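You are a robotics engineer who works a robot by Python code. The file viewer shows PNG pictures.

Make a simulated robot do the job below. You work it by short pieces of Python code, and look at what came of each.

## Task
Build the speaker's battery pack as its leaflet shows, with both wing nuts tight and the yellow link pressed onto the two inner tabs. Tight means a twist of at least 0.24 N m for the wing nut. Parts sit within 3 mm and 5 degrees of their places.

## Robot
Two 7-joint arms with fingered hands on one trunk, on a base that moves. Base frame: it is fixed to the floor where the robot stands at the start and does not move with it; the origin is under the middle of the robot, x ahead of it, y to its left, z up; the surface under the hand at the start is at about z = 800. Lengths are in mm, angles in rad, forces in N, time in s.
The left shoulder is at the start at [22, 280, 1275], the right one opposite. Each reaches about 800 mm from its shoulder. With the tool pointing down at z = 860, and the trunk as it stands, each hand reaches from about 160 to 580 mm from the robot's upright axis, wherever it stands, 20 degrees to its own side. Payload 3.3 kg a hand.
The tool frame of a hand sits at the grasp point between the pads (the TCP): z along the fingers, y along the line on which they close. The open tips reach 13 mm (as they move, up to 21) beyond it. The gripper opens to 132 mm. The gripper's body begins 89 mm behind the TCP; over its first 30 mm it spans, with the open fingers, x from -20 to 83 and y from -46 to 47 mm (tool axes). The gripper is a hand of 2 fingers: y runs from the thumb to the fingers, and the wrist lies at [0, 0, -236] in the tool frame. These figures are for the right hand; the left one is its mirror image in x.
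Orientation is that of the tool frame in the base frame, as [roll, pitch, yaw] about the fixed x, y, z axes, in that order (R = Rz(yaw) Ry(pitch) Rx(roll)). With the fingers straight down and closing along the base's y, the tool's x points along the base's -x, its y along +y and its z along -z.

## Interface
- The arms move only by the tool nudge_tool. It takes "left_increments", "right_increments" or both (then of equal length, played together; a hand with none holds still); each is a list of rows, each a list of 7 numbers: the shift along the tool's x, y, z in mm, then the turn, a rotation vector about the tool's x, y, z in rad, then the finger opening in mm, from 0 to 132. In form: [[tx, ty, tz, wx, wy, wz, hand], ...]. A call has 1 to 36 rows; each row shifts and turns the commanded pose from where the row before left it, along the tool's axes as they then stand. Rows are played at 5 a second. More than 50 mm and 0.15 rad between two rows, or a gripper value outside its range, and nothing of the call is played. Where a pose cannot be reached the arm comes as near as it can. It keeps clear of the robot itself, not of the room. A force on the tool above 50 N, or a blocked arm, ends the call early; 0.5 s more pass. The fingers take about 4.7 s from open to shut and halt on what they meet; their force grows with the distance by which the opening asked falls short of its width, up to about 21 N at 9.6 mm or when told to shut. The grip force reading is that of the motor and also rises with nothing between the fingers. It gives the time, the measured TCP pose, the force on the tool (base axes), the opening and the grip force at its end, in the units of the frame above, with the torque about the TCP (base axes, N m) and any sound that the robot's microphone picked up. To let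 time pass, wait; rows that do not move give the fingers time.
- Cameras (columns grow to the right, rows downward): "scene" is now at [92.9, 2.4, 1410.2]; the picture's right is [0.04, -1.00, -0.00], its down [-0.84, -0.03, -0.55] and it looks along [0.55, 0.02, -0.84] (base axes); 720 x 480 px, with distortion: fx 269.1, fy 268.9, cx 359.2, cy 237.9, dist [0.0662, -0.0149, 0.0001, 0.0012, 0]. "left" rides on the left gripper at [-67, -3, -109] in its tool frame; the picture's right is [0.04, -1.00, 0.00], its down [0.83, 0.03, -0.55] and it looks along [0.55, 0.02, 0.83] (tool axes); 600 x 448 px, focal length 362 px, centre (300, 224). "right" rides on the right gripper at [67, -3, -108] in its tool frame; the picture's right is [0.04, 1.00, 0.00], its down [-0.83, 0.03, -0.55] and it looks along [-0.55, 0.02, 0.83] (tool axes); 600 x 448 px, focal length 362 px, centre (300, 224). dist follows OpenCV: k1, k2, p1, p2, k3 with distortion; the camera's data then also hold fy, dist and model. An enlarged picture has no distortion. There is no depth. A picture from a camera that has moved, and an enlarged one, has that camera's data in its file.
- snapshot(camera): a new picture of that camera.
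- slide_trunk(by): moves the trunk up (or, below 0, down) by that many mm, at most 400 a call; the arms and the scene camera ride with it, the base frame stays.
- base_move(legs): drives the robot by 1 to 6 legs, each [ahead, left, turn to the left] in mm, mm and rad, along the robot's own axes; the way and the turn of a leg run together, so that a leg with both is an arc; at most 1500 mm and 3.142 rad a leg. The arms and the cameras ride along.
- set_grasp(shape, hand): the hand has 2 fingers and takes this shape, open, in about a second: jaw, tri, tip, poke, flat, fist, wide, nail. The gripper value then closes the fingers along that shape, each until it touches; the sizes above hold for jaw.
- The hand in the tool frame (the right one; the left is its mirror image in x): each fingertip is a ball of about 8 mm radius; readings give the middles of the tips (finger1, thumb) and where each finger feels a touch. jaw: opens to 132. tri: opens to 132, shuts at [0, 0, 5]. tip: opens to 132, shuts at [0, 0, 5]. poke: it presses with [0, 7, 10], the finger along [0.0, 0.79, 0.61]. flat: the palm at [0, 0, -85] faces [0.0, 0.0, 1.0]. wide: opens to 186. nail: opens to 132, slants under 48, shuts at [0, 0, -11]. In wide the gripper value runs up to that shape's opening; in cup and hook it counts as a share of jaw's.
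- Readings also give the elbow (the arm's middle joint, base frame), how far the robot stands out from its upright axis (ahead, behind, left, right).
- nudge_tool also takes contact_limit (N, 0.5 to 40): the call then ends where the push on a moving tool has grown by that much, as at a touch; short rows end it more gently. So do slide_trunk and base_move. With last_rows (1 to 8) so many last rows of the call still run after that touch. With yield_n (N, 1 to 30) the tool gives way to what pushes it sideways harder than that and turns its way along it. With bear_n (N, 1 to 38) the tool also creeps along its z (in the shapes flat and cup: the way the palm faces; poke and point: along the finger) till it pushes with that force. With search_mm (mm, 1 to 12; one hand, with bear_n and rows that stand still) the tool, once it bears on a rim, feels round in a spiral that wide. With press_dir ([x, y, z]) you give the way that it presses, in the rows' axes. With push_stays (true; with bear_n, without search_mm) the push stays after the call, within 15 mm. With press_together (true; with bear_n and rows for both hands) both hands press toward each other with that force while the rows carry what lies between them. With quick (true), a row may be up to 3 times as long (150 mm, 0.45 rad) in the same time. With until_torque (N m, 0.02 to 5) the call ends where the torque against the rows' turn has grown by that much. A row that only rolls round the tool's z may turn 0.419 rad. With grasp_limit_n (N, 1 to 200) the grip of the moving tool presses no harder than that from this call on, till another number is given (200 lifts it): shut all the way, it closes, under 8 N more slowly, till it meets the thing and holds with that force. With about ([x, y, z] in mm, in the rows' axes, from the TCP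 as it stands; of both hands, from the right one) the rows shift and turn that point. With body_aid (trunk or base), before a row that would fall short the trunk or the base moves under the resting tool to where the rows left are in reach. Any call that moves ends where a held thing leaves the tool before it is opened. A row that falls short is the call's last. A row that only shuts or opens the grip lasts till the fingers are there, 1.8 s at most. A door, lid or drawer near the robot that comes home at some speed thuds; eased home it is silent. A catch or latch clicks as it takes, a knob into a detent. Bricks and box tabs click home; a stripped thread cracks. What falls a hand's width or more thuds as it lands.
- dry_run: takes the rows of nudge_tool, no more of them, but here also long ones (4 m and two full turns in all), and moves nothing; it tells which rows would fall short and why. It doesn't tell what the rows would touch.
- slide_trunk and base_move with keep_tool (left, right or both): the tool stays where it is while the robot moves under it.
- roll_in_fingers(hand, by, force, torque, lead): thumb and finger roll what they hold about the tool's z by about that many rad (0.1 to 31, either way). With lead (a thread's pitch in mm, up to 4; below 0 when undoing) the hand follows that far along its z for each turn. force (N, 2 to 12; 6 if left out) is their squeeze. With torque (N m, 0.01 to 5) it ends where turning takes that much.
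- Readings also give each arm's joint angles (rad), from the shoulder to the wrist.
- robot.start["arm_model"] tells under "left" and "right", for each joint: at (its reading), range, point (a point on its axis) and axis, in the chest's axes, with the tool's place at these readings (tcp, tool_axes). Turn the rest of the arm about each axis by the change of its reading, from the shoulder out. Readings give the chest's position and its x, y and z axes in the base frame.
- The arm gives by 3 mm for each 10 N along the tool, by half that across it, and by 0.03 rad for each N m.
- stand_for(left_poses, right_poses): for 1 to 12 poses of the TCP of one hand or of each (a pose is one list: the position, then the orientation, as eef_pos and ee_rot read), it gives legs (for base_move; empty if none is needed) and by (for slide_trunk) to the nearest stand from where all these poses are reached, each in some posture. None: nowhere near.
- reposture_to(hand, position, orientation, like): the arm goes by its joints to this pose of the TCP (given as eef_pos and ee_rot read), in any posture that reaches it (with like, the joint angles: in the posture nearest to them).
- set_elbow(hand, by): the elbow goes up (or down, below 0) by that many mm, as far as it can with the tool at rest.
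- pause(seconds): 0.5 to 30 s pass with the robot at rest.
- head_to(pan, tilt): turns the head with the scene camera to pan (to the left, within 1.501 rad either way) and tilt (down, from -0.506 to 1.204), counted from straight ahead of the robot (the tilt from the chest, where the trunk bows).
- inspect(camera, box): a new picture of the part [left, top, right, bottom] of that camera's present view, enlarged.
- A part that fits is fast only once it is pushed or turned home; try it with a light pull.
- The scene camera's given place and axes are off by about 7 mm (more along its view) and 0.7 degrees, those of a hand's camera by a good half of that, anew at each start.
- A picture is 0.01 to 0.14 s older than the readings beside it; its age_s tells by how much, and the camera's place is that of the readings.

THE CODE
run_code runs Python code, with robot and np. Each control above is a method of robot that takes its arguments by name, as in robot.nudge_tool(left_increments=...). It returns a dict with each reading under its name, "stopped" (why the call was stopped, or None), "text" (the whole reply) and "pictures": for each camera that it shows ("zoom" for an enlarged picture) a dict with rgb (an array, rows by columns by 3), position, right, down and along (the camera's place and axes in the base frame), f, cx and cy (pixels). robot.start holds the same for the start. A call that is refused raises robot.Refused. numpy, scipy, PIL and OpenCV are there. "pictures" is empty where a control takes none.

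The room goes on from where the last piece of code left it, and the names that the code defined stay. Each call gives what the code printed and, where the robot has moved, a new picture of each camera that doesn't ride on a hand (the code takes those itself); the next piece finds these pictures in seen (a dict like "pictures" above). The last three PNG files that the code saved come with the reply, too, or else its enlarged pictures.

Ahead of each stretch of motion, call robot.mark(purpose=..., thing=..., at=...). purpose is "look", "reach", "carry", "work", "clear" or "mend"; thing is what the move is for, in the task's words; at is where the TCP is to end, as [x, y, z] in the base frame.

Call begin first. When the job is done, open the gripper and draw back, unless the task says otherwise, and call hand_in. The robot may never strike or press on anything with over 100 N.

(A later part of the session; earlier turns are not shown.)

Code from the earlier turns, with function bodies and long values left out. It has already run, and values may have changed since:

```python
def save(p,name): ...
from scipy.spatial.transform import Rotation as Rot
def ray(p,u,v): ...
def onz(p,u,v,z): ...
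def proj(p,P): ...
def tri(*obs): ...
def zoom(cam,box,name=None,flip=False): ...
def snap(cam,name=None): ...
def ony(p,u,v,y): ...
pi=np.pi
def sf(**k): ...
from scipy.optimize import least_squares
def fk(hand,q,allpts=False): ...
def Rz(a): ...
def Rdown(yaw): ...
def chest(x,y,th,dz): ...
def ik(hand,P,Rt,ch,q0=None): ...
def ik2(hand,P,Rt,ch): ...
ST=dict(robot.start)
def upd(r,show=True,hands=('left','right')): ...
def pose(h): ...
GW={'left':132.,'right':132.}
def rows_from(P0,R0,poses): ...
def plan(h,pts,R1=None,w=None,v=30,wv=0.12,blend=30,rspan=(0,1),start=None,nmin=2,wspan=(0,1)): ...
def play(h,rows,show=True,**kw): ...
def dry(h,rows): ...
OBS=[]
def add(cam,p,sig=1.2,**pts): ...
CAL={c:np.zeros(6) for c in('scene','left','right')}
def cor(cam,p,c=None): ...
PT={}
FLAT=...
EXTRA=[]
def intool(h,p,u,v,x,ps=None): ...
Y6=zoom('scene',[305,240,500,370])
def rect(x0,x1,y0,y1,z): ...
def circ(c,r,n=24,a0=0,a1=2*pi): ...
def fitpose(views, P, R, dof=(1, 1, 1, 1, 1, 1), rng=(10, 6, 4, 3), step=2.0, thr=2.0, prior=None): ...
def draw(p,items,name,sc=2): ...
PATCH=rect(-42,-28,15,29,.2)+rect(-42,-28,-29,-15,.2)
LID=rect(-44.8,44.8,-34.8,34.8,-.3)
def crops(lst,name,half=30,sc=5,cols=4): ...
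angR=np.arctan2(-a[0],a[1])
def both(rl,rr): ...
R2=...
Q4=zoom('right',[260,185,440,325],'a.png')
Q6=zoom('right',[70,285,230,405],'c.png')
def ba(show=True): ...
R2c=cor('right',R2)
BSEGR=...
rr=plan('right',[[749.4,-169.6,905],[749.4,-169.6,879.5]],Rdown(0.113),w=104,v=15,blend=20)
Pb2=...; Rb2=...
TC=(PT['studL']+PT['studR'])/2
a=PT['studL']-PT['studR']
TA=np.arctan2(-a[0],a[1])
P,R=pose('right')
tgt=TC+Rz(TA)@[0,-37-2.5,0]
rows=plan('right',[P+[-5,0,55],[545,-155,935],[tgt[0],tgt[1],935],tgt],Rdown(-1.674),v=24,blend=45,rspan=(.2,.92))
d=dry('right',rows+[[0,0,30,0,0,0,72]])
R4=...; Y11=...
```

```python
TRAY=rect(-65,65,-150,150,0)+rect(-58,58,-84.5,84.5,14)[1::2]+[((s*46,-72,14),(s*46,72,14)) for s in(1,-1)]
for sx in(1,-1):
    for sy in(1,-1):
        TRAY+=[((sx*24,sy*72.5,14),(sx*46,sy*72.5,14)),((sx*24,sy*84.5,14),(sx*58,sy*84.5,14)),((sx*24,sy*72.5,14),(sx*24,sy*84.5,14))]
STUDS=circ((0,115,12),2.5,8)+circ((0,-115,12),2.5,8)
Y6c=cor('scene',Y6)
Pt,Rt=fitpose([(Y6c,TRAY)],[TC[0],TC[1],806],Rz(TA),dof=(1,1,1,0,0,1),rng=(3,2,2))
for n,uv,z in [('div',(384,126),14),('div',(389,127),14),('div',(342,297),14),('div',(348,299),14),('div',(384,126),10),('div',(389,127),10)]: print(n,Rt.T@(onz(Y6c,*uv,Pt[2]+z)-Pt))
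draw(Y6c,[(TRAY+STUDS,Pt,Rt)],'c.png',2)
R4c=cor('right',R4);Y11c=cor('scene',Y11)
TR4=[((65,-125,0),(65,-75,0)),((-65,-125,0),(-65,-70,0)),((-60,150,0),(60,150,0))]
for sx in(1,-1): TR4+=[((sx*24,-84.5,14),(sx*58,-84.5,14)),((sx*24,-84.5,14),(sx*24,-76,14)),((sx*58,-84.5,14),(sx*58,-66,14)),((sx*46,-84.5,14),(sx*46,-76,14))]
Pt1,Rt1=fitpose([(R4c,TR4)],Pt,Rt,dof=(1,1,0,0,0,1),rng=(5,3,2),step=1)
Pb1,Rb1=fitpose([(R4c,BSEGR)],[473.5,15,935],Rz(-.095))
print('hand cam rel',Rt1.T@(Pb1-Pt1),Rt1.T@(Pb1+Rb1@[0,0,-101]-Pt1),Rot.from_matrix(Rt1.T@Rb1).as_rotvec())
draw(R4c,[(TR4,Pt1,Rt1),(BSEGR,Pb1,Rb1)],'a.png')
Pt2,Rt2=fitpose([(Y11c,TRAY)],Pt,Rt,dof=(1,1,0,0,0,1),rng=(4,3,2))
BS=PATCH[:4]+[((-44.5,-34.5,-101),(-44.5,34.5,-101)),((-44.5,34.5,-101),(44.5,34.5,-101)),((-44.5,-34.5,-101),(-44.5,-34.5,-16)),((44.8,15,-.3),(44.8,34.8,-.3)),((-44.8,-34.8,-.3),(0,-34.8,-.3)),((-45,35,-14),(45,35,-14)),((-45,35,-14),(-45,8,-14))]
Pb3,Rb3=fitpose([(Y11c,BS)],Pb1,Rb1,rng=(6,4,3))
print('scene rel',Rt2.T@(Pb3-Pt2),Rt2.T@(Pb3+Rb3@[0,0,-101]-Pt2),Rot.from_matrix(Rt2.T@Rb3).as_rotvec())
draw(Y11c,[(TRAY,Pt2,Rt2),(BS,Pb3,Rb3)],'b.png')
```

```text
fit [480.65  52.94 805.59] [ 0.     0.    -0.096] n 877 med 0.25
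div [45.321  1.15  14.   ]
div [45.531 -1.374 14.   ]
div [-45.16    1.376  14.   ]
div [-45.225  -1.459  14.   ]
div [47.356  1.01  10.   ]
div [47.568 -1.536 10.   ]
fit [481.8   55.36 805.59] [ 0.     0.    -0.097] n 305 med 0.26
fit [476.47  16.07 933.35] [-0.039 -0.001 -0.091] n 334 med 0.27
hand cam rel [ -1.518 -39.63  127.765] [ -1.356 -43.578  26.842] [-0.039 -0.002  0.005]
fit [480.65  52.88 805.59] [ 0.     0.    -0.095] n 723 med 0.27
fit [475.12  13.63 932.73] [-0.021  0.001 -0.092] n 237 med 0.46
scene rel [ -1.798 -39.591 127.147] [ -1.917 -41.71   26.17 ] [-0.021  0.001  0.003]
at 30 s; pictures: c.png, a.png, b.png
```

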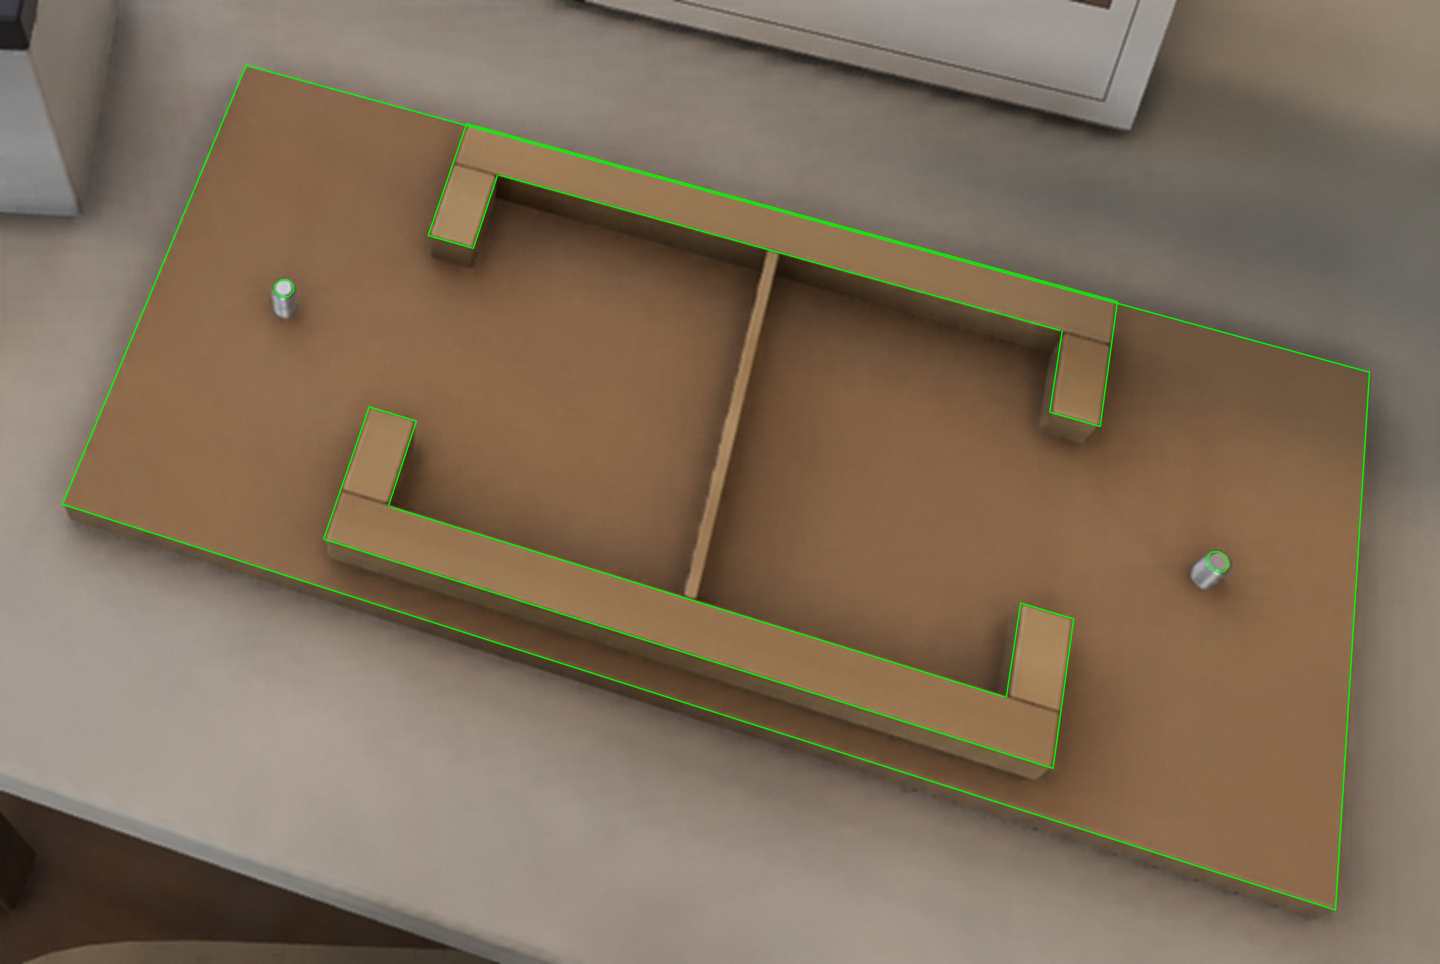

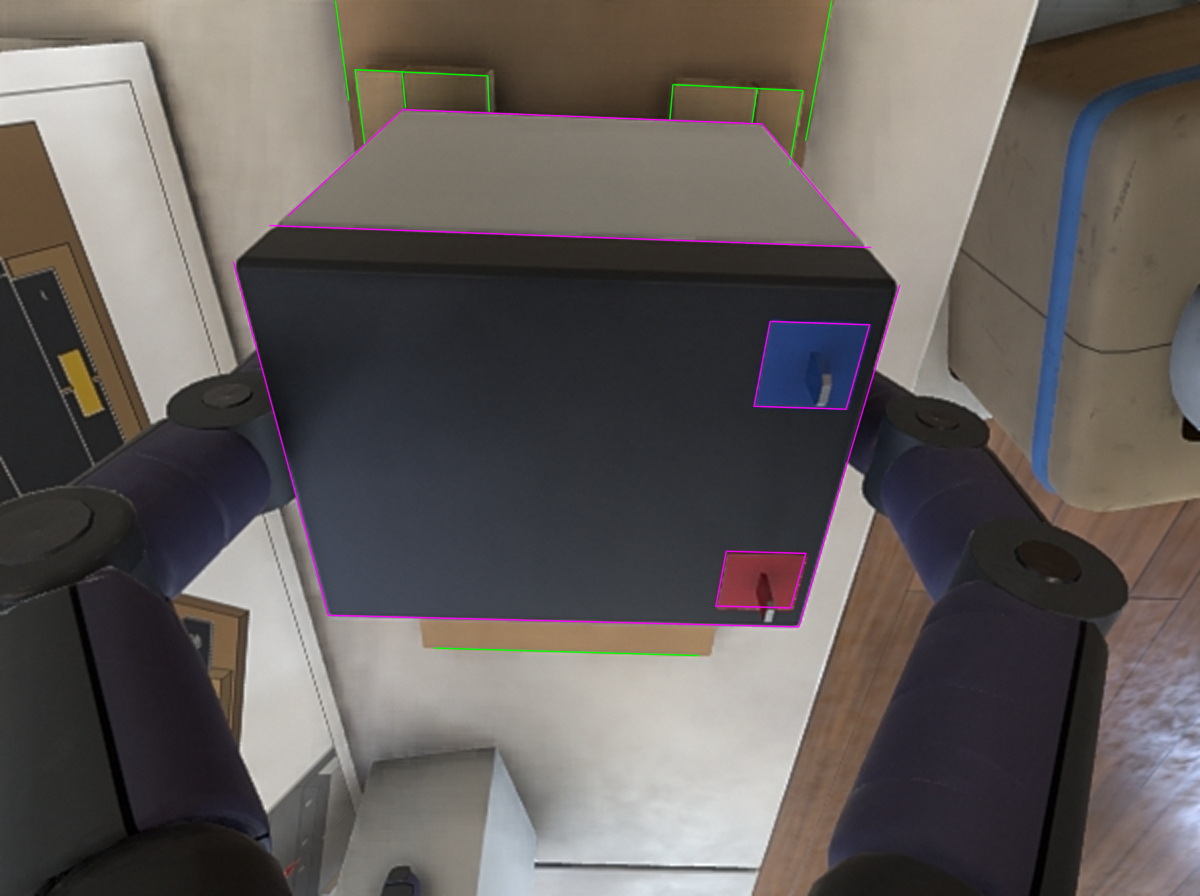

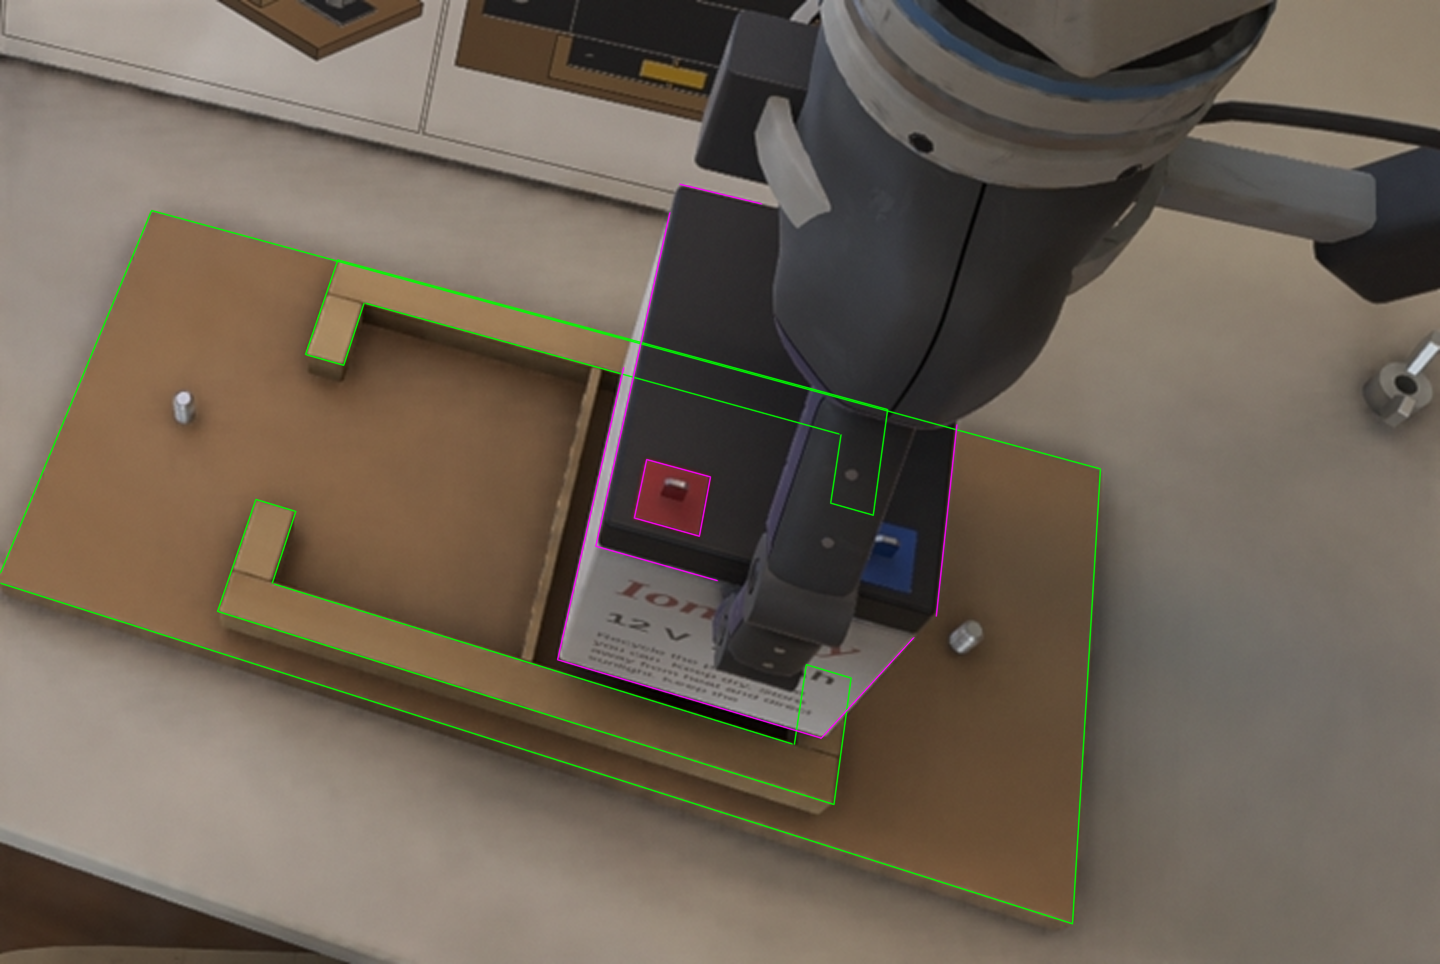

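```python
def delta(h,pivot,dP,rv,w=None,**k):
    P,R=pose(h);Rd=Rot.from_rotvec(rv).as_matrix()
    return plan(h,np.array(pivot)+dP+Rd@(P-pivot),Rd@R,w=w,**k)
def batrel(h,side,TRh,BSh,BSs,box,guess,Rg):
    ph=cor(h,snap(h));ps=cor('scene',zoom('scene',box))
    out=[]
    for p,T_,B_,nm in((ph,TRh,BSh,'a.png'),(ps,TRAY,BSs,'b.png')):
        Pt1,Rt1=fitpose([(p,T_)],Pt,Rt,dof=(1,1,0,0,0,1),rng=(5,3,2),step=1)
        Pb1,Rb1=fitpose([(p,B_)],guess,Rg,rng=(10,6,4,3) if p is ph else (6,4,3),step=1);guess,Rg=Pb1,Rb1
        print('  REL top',Rt1.T@(Pb1-Pt1),'foot',Rt1.T@(Pb1+Rb1@[0,0,-101]-Pt1),Rot.from_matrix(Rt1.T@Rb1).as_rotvec())
        draw(p,[(T_,Pt1,Rt1),(B_,Pb1,Rb1)],nm,1);out.append((Pb1,Rb1))
    return out
foot=Pt+Rt@[-1.6,-42.6,26.5]
robot.mark(purpose='carry',thing='right battery',at=[476,15,909])
r=play('right',delta('right',foot,Rt@[1.6,5.6,-9],Rt@[.028,0,-.004],v=8))
o=batrel('right',-1,TR4,BSEGR,BS,[335,215,525,370],Pt+Rt@[0,-37,118.5],Rt)
```

```text
t 31.5 stopped: None
  > left_touch: [[-0.2, 47.2, 4.5], [-0.1, -43.3, 5.3]]
  > right_touch: [[0.5, 44.4, 6.3], [-0.1, -45.6, 3.6]]
  > right joints allow a turn about the tool's z of: [2.269, -3.665]
  right [476.1, 14.7, 909.9] [3.139, 0.025, -1.677] F [-0.7, -0.3, -15.1] T [-0.02, 0.04, -0.01] w 82.3 g 21.2 q [2.079, 0.183, -1.808, 2.201, -1.159, 0.267, 0.731]
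fit [481.04  53.46 805.59] [ 0.     0.    -0.099] n 265 med 0.64
fit [478.71  16.83 924.64] [-0.008 -0.001 -0.101] n 677 med 0.26
  REL top [  1.291 -36.687 119.053] foot [  1.404 -37.522  18.057] [-0.008 -0.001 -0.002]
fit [480.71  52.79 805.59] [ 0.     0.    -0.095] n 1450 med 0.26
fit [477.59  16.64 924.11] [ 0.006  0.002 -0.101] n 479 med 0.27
  REL top [  0.314 -36.279 118.521] foot [  0.111 -35.625  17.523] [ 0.006  0.002 -0.006]
at 32 s; pictures: scene, a.png, b.png
```

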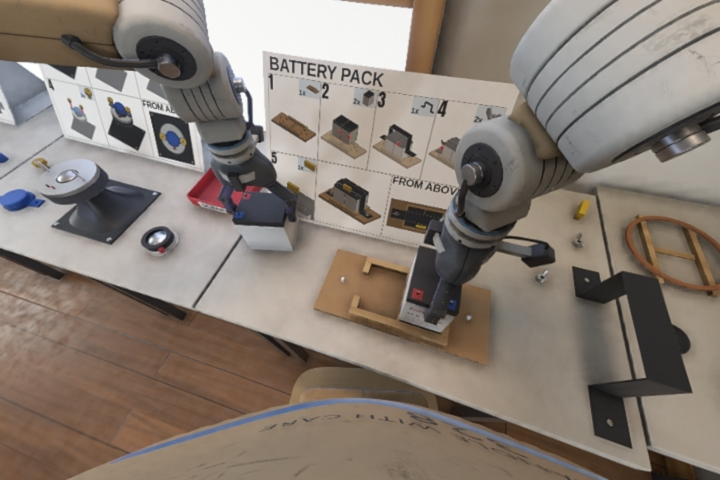

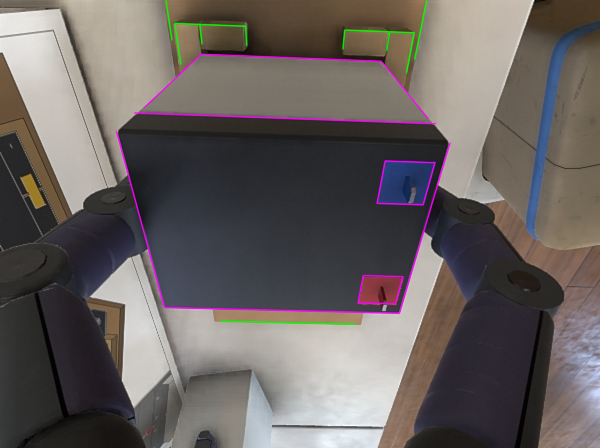

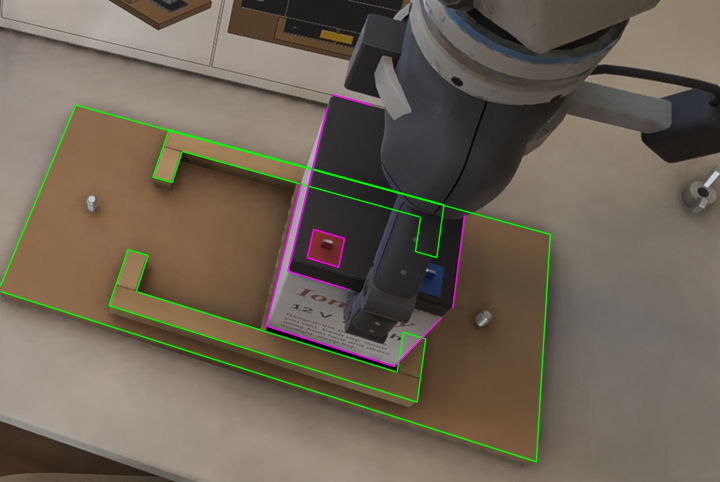

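```python
def steps(h,dPs,w=None,rvs=None):
    P,R=pose(h);w=GW[h] if w is None else w;ps=[];Pn,Rn=P,R
    for i,d in enumerate(dPs):
        Pn=Pn+np.array(d,float)
        if rvs is not None and i<len(rvs): Rn=Rot.from_rotvec(rvs[i]).as_matrix()@Rn
        ps.append((Pn,Rn,w[i] if np.ndim(w) else w))
    return rows_from(P,R,ps)
robot.mark(purpose='carry',thing='right battery',at=[475.5,14.3,891])
r=play('right',steps('right',[Rt@[-.6,-.5,-1.5]]+[[0,0,-2.5]]*9,rvs=[[0,0,.003]]),contact_limit=10)
P,R=pose('right')
o=batrel('right',-1,TR4,BSEGR,BS[:4]+BS[6:],[335,215,525,370],Pt+Rt@[0,-37,118.5+P[2]-909.9],Rt)
```

```text
t 33.0 stopped: stopped in row 5 (right hand): the force on the tool changed by as much as was asked; the commanded pose now lies on the row's line, as far along as the tool got
  > left_touch: [[0.3, 47.0, 4.6], [-0.4, -42.3, 4.5]]
  > right_touch: [[-0.3, 44.6, 5.8], [0.1, -44.9, 4.4]]
  > right joints allow a turn about the tool's z of: [2.269, -3.665]
  > stopped in row 5 (right hand): the force on the tool changed by as much as was asked; the commanded pose now lies on the row's line, as far along as the tool got
  right [476.3, 13.8, 905.1] [3.138, 0.026, -1.668] F [-0.3, -1.2, -11.4] T [0.03, 0.03, -0.01] w 82.3 g 21.2 q [2.068, 0.185, -1.813, 2.203, -1.157, 0.257, 0.721]
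fit [480.55  54.32 805.59] [ 0.     0.    -0.097] n 292 med 0.25
fit [477.43  15.95 920.32] [ 0.039  0.004 -0.089] n 679 med 0.26
  REL top [  0.627 -38.488 114.731] foot [  0.193 -34.598  13.807] [0.039 0.004 0.008]
fit [480.6   52.85 805.59] [ 0.     0.    -0.096] n 1346 med 0.33
fit [477.44  14.42 919.26] [ 0.049  0.007 -0.091] n 321 med 0.25
  REL top [  0.525 -38.55  113.677] foot [ -0.209 -33.645  12.798] [0.049 0.007 0.004]
at 33 s; pictures: scene, a.png, b.png
```

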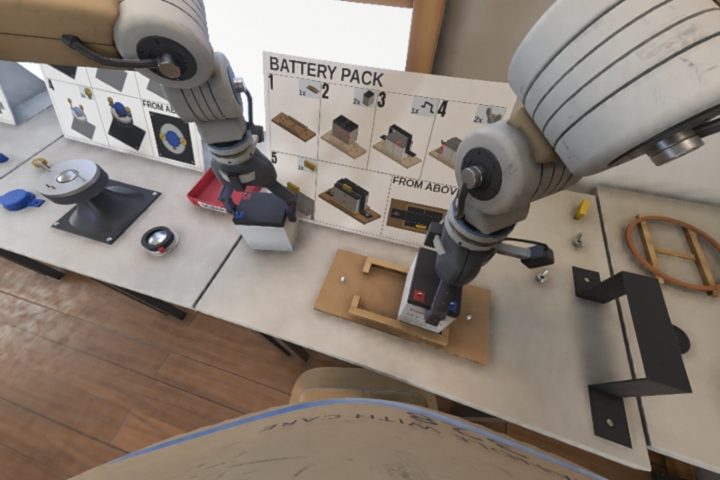

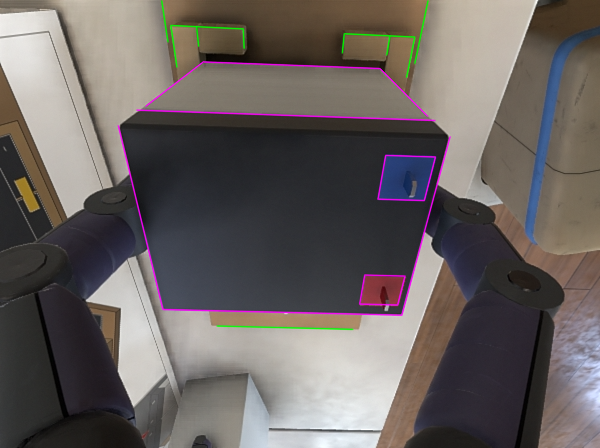

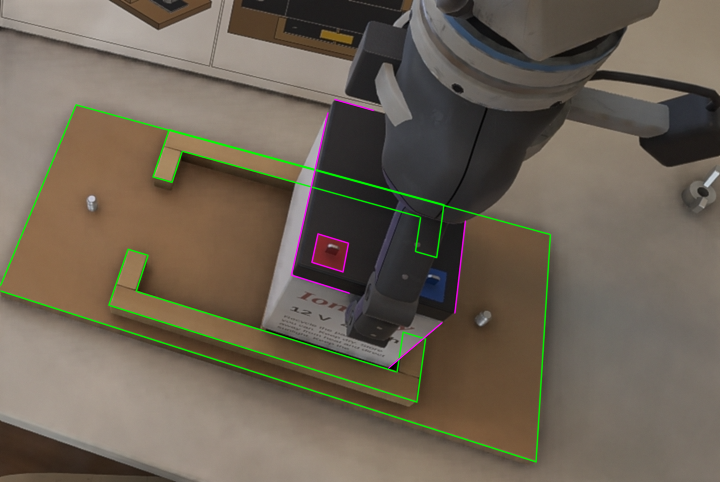

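```python
robot.mark(purpose='carry',thing='right battery',at=[475.5,14.3,891])
dP=[Rt@[-.3,-.9,.6],Rt@[0,-.9,0],Rt@[0,0,-1.5],Rt@[0,1.1,-1.5],Rt@[0,1.2,-1.5]]+[[0,0,-2.]]*7
rv=[Rt@[-.01,-.003,-.004],Rt@[-.01,0,0],[0,0,0],Rt@[-.012,0,0],Rt@[-.012,0,0]]
r=play('right',steps('right',dP,rvs=rv),contact_limit=8)
P,R=pose('right')
o=batrel('right',-1,TR4,BSEGR,BS[:4]+BS[6:],[335,215,525,370],Pt+Rt@[0,-37,118.5+P[2]-909.9],Rt)
```

```text
t 34.7 stopped: stopped in row 6 (right hand): the force on the tool changed by as much as was asked; the commanded pose now lies on the row's line, as far along as the tool got
  > left_touch: [[0.2, 46.8, 4.6], [0.0, -42.7, 4.9]]
  > right_touch: [[0.5, 44.3, 5.7], [0.2, -46.2, 3.4]]
  > right joints allow a turn about the tool's z of: [2.269, -3.665]
  > stopped in row 6 (right hand): the force on the tool changed by as much as was asked; the commanded pose now lies on the row's line, as far along as the tool got
  right [475.0, 14.4, 905.6] [3.137, -0.013, -1.676] F [0.8, -0.2, -12.1] T [0.02, 0.04, 0.03] w 82.5 g 20.9 q [2.073, 0.147, -1.815, 2.168, -1.18, 0.291, 0.726]
fit [481.21  55.19 805.59] [ 0.     0.    -0.097] n 299 med 0.5
fit [477.67  16.77 921.41] [ 0.022  0.004 -0.095] n 679 med 0.26
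  REL top [  0.18  -38.58  115.819] foot [ -0.191 -36.308  14.845] [0.023 0.004 0.002]
fit [480.52  52.96 805.59] [ 0.     0.    -0.096] n 1336 med 0.32
fit [477.28  14.88 919.68] [ 0.03   0.007 -0.097] n 321 med 0.25
  REL top [  0.416 -38.224 114.09 ] foot [ -0.258 -35.175  13.138] [ 0.03   0.007 -0.001]
at 35 s; pictures: scene, a.png, b.png
```

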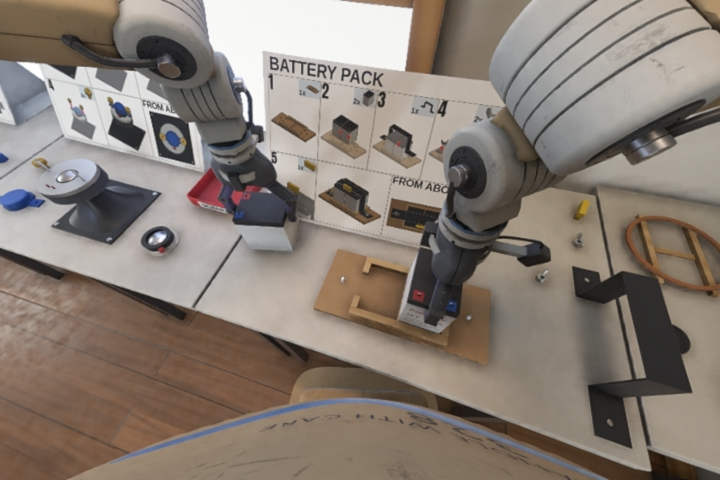

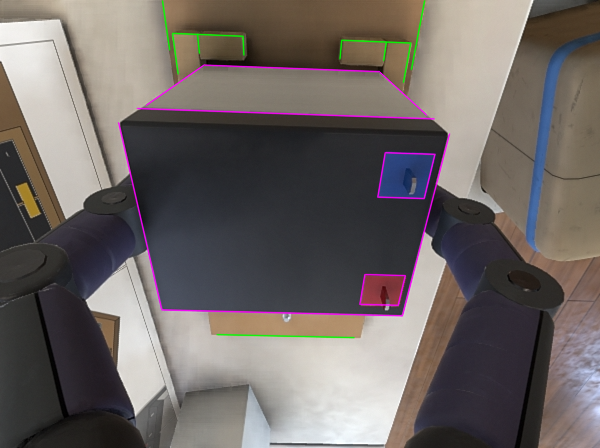

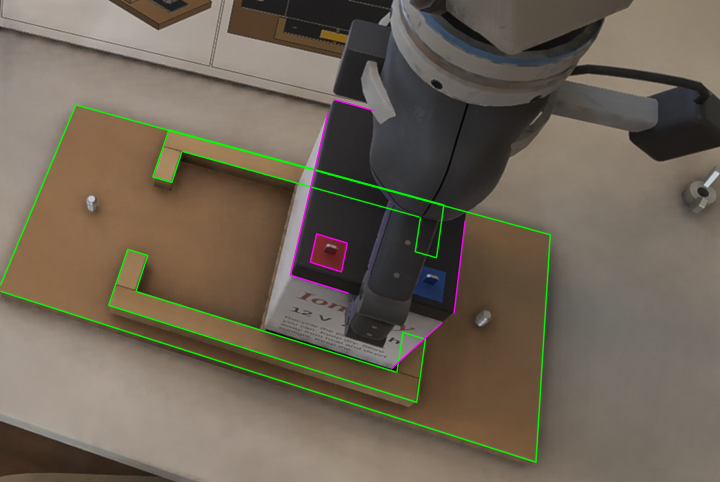

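```python
q=cor('right',zoom('right',[165,20,425,110],'a.png'));q2=cor('scene',zoom('scene',[392,295,462,350],'b.png'))
```

```text
at 35 s; pictures: a.png, b.png
```

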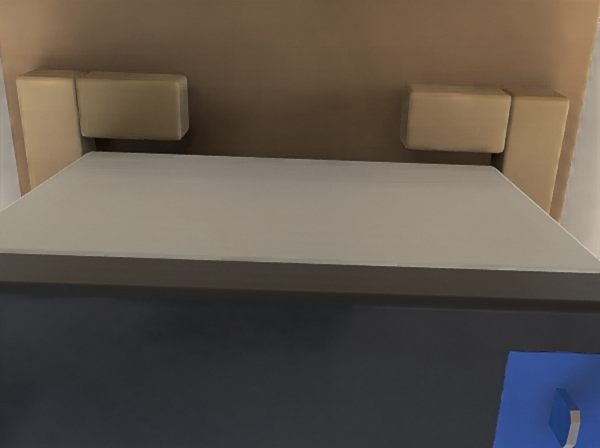

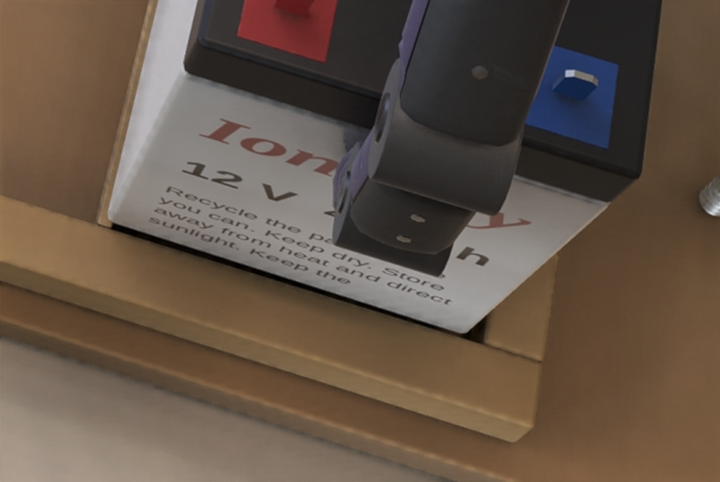

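```python
robot.mark(purpose='carry',thing='right battery',at=[475.5,14.3,891])
r=play('right',steps('right',[[0,0,1.8],[0,0,0]],rvs=[[0,0,0],Rt@[-.02,0,0]]))
q=cor('right',zoom('right',[165,20,425,110],'a.png'));q2=cor('scene',zoom('scene',[392,295,462,350],'b.png'))
```

```text
t 35.4 stopped: None
  > left_touch: [[-0.3, 47.2, 5.4], [0.1, -43.3, 5.5]]
  > right_touch: [[-0.7, 44.1, 4.9], [-0.1, -46.1, 4.2]]
  > right joints allow a turn about the tool's z of: [2.269, -3.665]
  right [474.9, 15.1, 907.9] [-3.141, -0.038, -1.676] F [0.9, -0.1, -11.5] T [0.01, 0.06, 0.04] w 82.5 g 20.9 q [2.08, 0.117, -1.815, 2.145, -1.192, 0.314, 0.726]
at 35 s; pictures: scene, a.png, b.png
```

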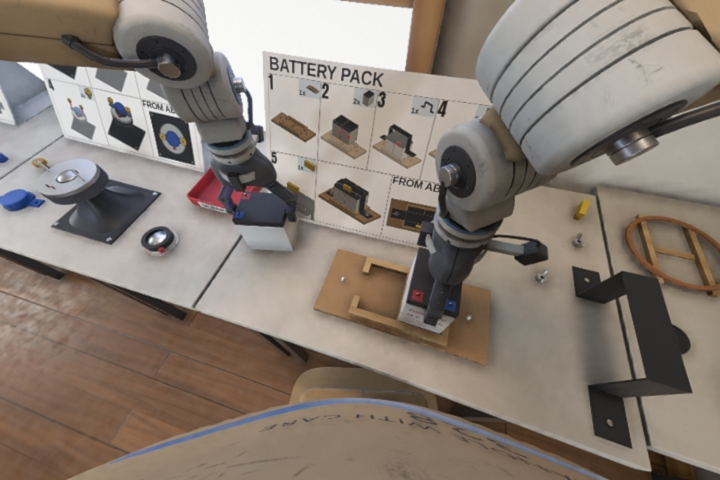

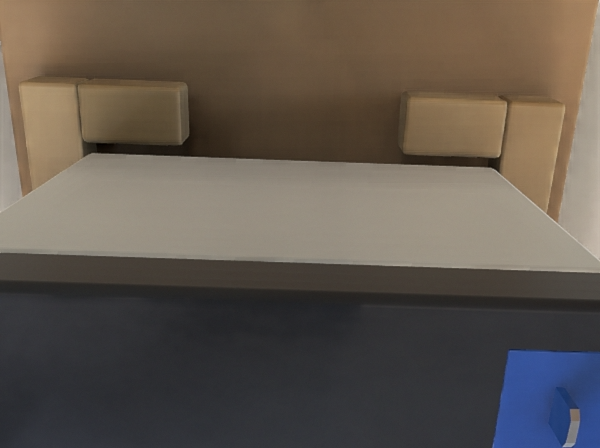

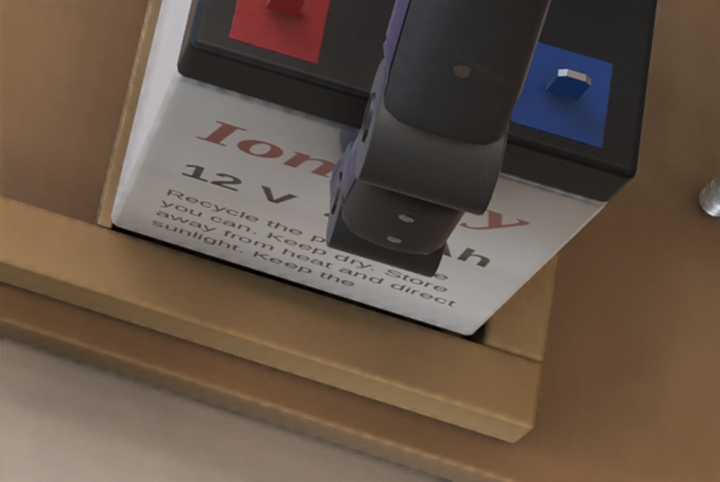

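```python
r=play('right',steps('right',[Rt@[0,-.7,.9],Rt@[0,-.7,0]]))
q=cor('right',zoom('right',[165,20,425,110],'a.png'));q2=cor('scene',zoom('scene',[392,295,462,350],'b.png'))
```

```text
t 35.9 stopped: None
  > left_touch: [[-0.1, 46.8, 4.7], [-0.4, -42.7, 5.1]]
  > right_touch: [[0.3, 44.0, 5.9], [-0.6, -46.1, 3.9]]
  > right joints allow a turn about the tool's z of: [2.269, -3.665]
  right [475.4, 15.1, 907.8] [-3.141, -0.038, -1.674] F [-0.5, 0.5, -14.9] T [0.0, 0.04, -0.01] w 82.5 g 21.3 q [2.082, 0.12, -1.815, 2.147, -1.194, 0.318, 0.724]
at 36 s; pictures: scene, a.png, b.png
```

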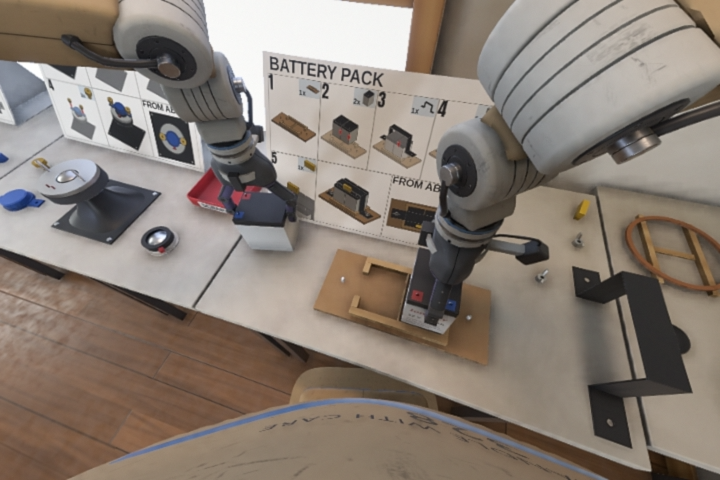

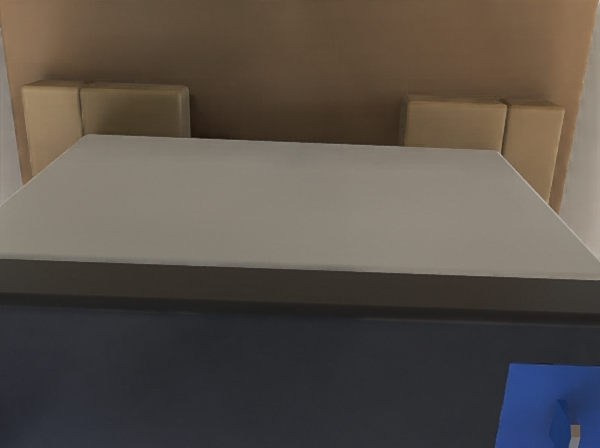

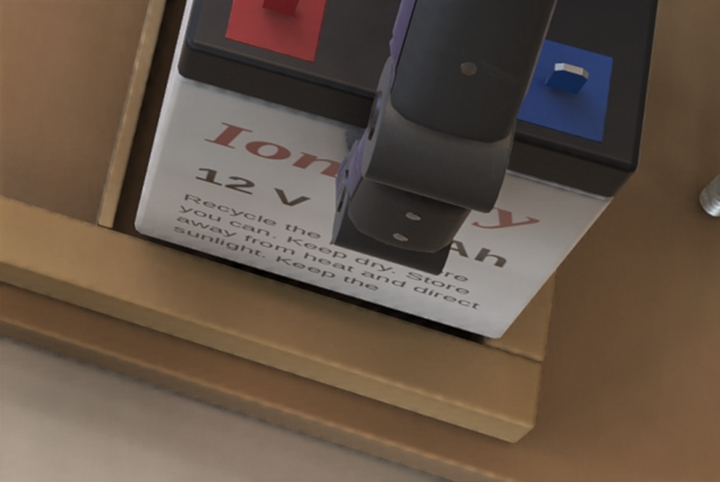

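```python
r=play('right',steps('right',[Rt@[0,.4,.3],Rt@[0,.4,0]],rvs=[Rt@[.018,0,0]]*2))
q=cor('right',zoom('right',[165,20,425,110],'a.png'));q2=cor('scene',zoom('scene',[392,295,462,350],'b.png'))
```

```text
t 36.6 stopped: None
  > left_touch: [[-0.5, 47.0, 5.1], [0.5, -43.0, 5.0]]
  > right_touch: [[0.4, 44.1, 6.5], [-0.2, -45.3, 4.5]]
  > right joints allow a turn about the tool's z of: [2.269, -3.665]
  right [475.1, 15.1, 909.5] [-3.141, -0.008, -1.674] F [-0.4, 1.1, -14.3] T [-0.01, 0.02, 0.01] w 82.5 g 20.7 q [2.079, 0.15, -1.806, 2.173, -1.18, 0.291, 0.728]
at 37 s; pictures: scene, a.png, b.png
```

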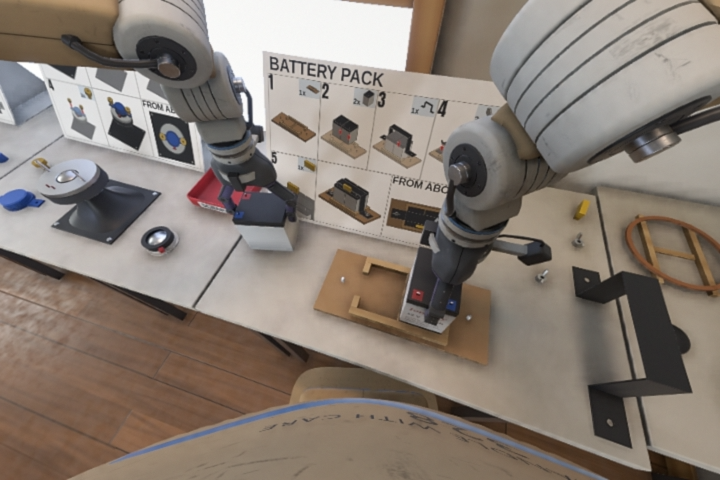

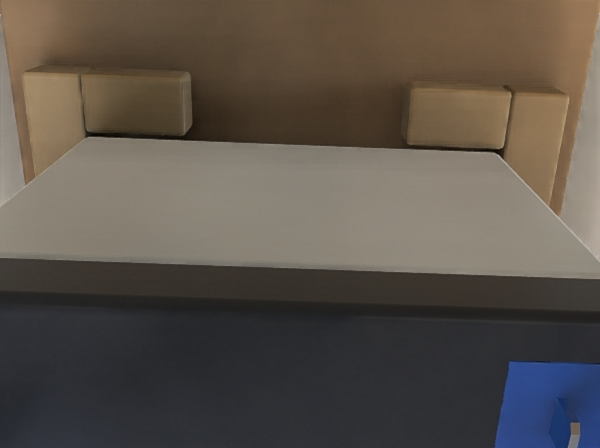

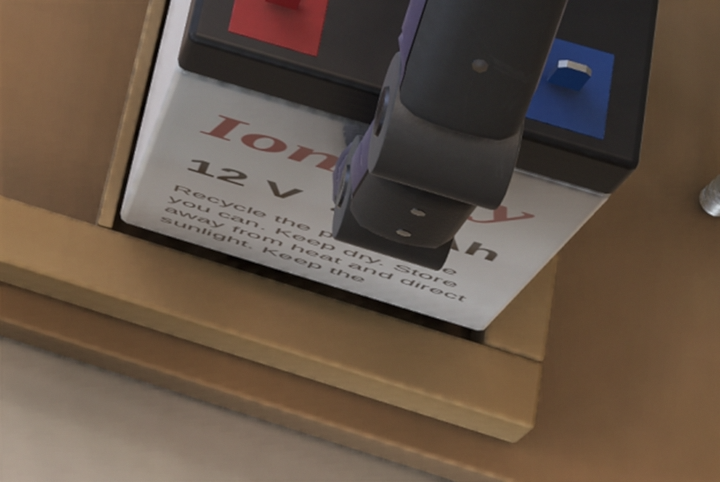

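```python
r=play('right',steps('right',[[0,0,-2.]]*3+[[0,0,-3]]*5),contact_limit=8)
P,R=pose('right')
o=batrel('right',-1,TR4,BSEGR,BS[:4]+BS[6:],[335,215,525,370],Pt+Rt@[0,-37,118+P[2]-909.9],Rt)
```

```text
t 37.8 stopped: stopped in row 4 (right hand): the force on the tool changed by as much as was asked; the commanded pose now lies on the row's line, as far along as the tool got
  > left_touch: [[-0.6, 46.9, 5.2], [0.2, -43.6, 5.5]]
  > right_touch: [[0.0, 43.6, 5.5], [0.3, -44.1, 4.4]]
  > right joints allow a turn about the tool's z of: [2.269, -3.665]
  > stopped in row 4 (right hand): the force on the tool changed by as much as was asked; the commanded pose now lies on the row's line, as far along as the tool got
  right [475.9, 15.0, 908.0] [-3.141, -0.008, -1.674] F [0.1, 0.3, -14.5] T [-0.07, 0.02, 0.02] w 82.5 g 21.0 q [2.075, 0.148, -1.808, 2.171, -1.183, 0.286, 0.728]
fit [481.73  54.88 805.59] [ 0.     0.    -0.097] n 297 med 0.5
fit [478.64  18.2  922.03] [-0.011 -0.005 -0.098] n 676 med 0.26
  REL top [  0.486 -36.809 116.442] foot [  1.01  -37.913  15.449] [-0.011 -0.005 -0.001]
fit [480.57  53.01 805.59] [ 0.     0.    -0.096] n 1414 med 0.36
fit [477.75  16.49 920.64] [-0.004 -0.001 -0.1  ] n 321 med 0.22
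  REL top [  0.68  -36.63  115.055] foot [  0.748 -37.018  14.056] [-0.004 -0.001 -0.004]
at 38 s; pictures: scene, a.png, b.png
```

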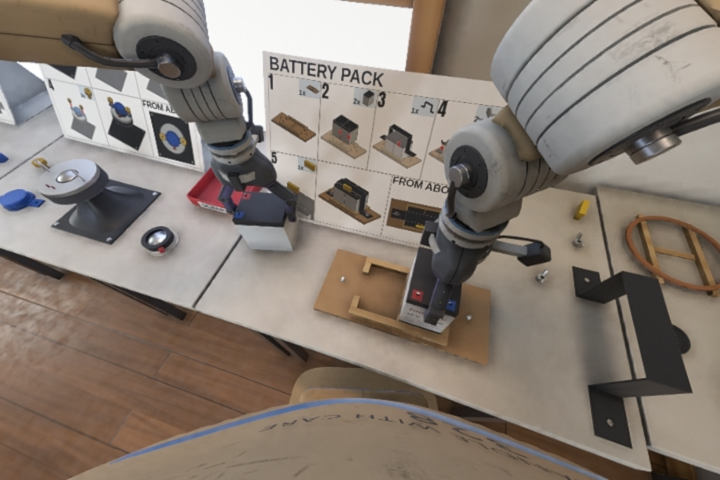

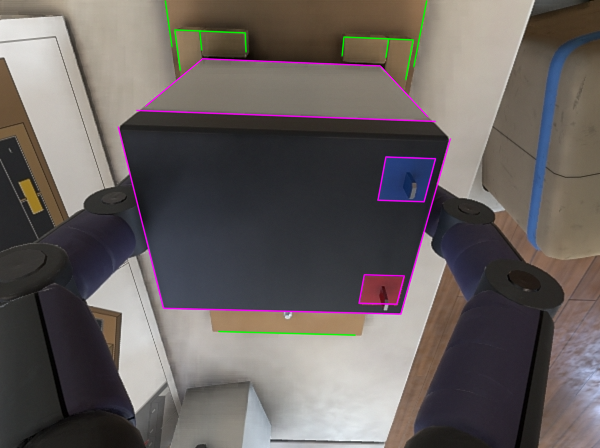

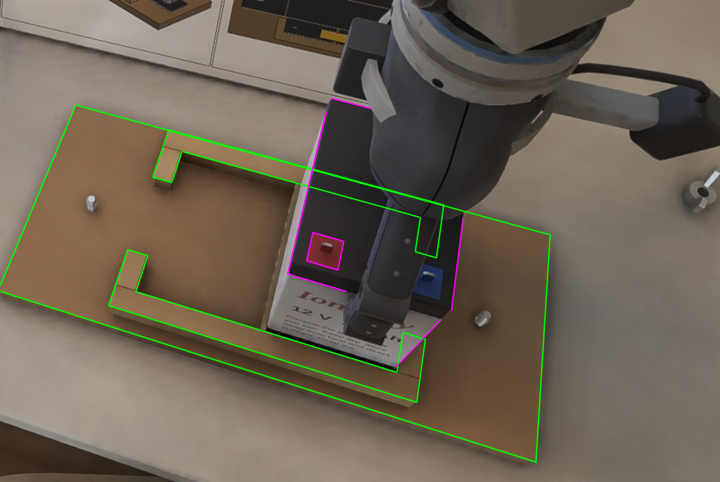

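```python
r=play('right',steps('right',[Rt@[-.9,0,.4],[0,0,0]]+[[0,0,-1.5]]*2+[[0,0,-3]]*6,rvs=[[0,0,.003]]),contact_limit=9)
P,R=pose('right')
o=batrel('right',-1,TR4,BSEGR,BS[:4]+BS[6:],[335,215,525,370],Pt+Rt@[0,-37,118+P[2]-909.9],Rt)
q=cor('right',zoom('right',[165,20,425,110],'a.png'));q2=cor('scene',zoom('scene',[392,295,462,350],'b.png'))
```

```text
t 40.4 stopped: stopped in row 10 (right hand): the force on the tool changed by as much as was asked; the commanded pose now lies on the row's line, as far along as the tool got
  > left_touch: [[-0.3, 47.0, 5.4], [-0.5, -43.4, 5.4]]
  > right_touch: [[-0.4, 44.6, 5.8], [0.7, -45.9, 3.9]]
  > right joints allow a turn about the tool's z of: [2.269, -3.665]
  > stopped in row 10 (right hand): the force on the tool changed by as much as was asked; the commanded pose now lies on the row's line, as far along as the tool got
  right [475.5, 14.0, 892.7] [3.14, -0.008, -1.674] F [0.5, -0.3, -13.1] T [-0.03, 0.01, 0.04] w 82.5 g 21.4 q [2.039, 0.138, -1.829, 2.171, -1.178, 0.243, 0.73]
fit [481.54  55.01 805.59] [ 0.     0.    -0.099] n 288 med 0.54
fit [477.73  18.23 908.78] [-0.01  -0.001 -0.098] n 662 med 0.27
  REL top [ -0.162 -36.971 103.195] foot [ -0.058 -38.009   2.2  ] [-0.01  -0.001  0.001]
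fit [480.43  53.04 805.59] [ 0.     0.    -0.095] n 1406 med 0.27
fit [476.34  16.82 908.44] [-0.017 -0.019 -0.098] n 320 med 0.25
  REL top [ -0.633 -36.451 102.854] foot [  1.28  -38.126   1.886] [-0.017 -0.019 -0.003]
at 40 s; pictures: scene, a.png, b.png
```

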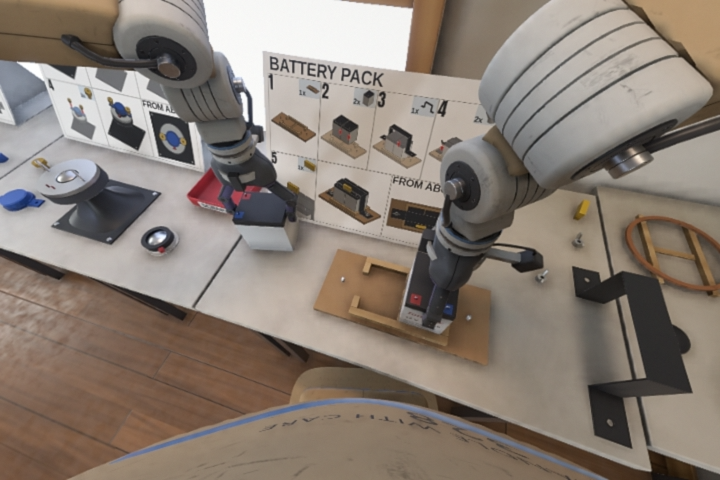

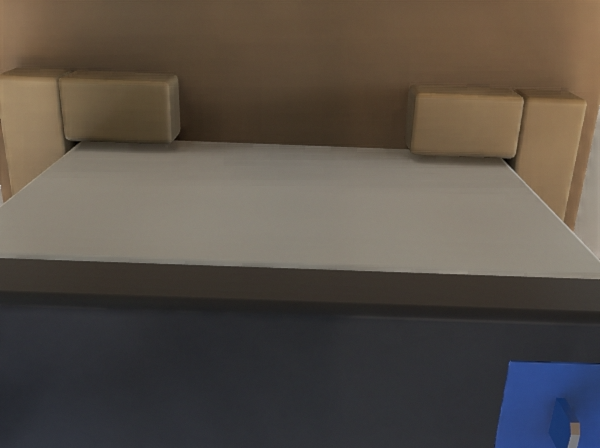

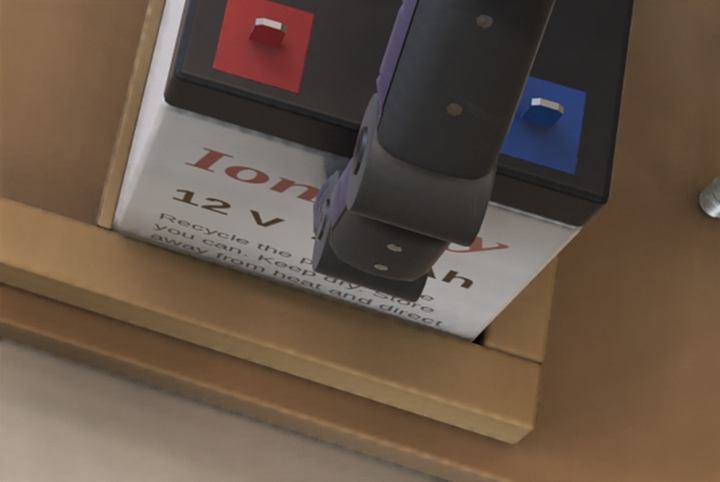

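```python
r=play('right',steps('right',[[0,0,-2],[0,0,-1.5]]))
robot.mark(purpose='clear',thing='right battery',at=[475,14,945])
r=play('right',[[0,0,0,0,0,0,104]])
P,R=pose('right')
rows=plan('right',[[P[0],P[1],955],[533,-209,935]],Rdown(-3.065),w=66,v=30,blend=22,rspan=(.2,1),wspan=(.3,1))
d=dry('right',rows)
if 'every row' in d['text'] and ST['right_gripper_width']>98:
    robot.mark(purpose='reach',thing='strap',at=[533,-209,935])
    r=play('right',rows)
Y12=zoom('scene',[335,215,525,370],'a.png')
P,R=pose('left')
rl=plan('left',[P+[0,0,52],[462,205,930]],Rdown(-2.996+1.336+.173),v=24,blend=25,rspan=(.15,1))
d=dry('left',rl)
```

```text
t 40.9 stopped: None
  > left_touch: [[-0.4, 46.9, 4.9], [-0.5, -43.4, 4.5]]
  > right_touch: [[-0.3, 43.9, 5.6], [0.4, -46.3, 4.8]]
  > right joints allow a turn about the tool's z of: [2.269, -3.665]
  right [473.7, 16.1, 891.7] [3.14, -0.008, -1.674] F [3.4, -0.7, -7.3] T [-0.02, 0.11, 0.02] w 82.4 g 21.5 q [2.035, 0.138, -1.829, 2.173, -1.178, 0.239, 0.731]
t 42.9 stopped: None
  > left_mean force: [0.67, 0.67, 0.08]
  > left_touch: [[0.6, 46.7, 4.4], [-0.4, -42.4, 4.6]]
  > right_mean force: [0.39, -0.21, -3.6]
  > right joints allow a turn about the tool's z of: [2.269, -3.665]
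  right [474.5, 15.1, 893.4] [-3.139, -0.006, -1.675] F [-0.4, 0.2, 0.1] T [-0.02, -0.02, 0.03] w 105.0 g 0.1 q [2.037, 0.138, -1.827, 2.171, -1.18, 0.241, 0.73]
17 rows; dry: every row is in reach
right fingertips at the last pose, as now bent (base frame): [[529.0, -150.0, 925.0], [539.0, -270.0, 926.0]]
t 47.3 stopped: None
  > left_touch: [[-0.7, 46.9, 5.4], [0.0, -42.9, 4.9]]
  > right joints allow a turn about the tool's z of: [1.571, -4.363]
  right [534.0, -209.4, 931.9] [-3.141, -0.004, -3.061] F [0.2, 0.3, -0.7] T [-0.02, 0.02, 0.02] w 65.3 g 0.0 q [2.335, 0.949, -2.114, 2.32, -1.347, 0.34, 1.389]
18 rows; dry: every row is in reach
left fingertips at the last pose, as now bent (base frame): [[410.0, 202.0, 925.0], [510.0, 210.0, 925.0]]
at 47 s; pictures: scene, a.png
```

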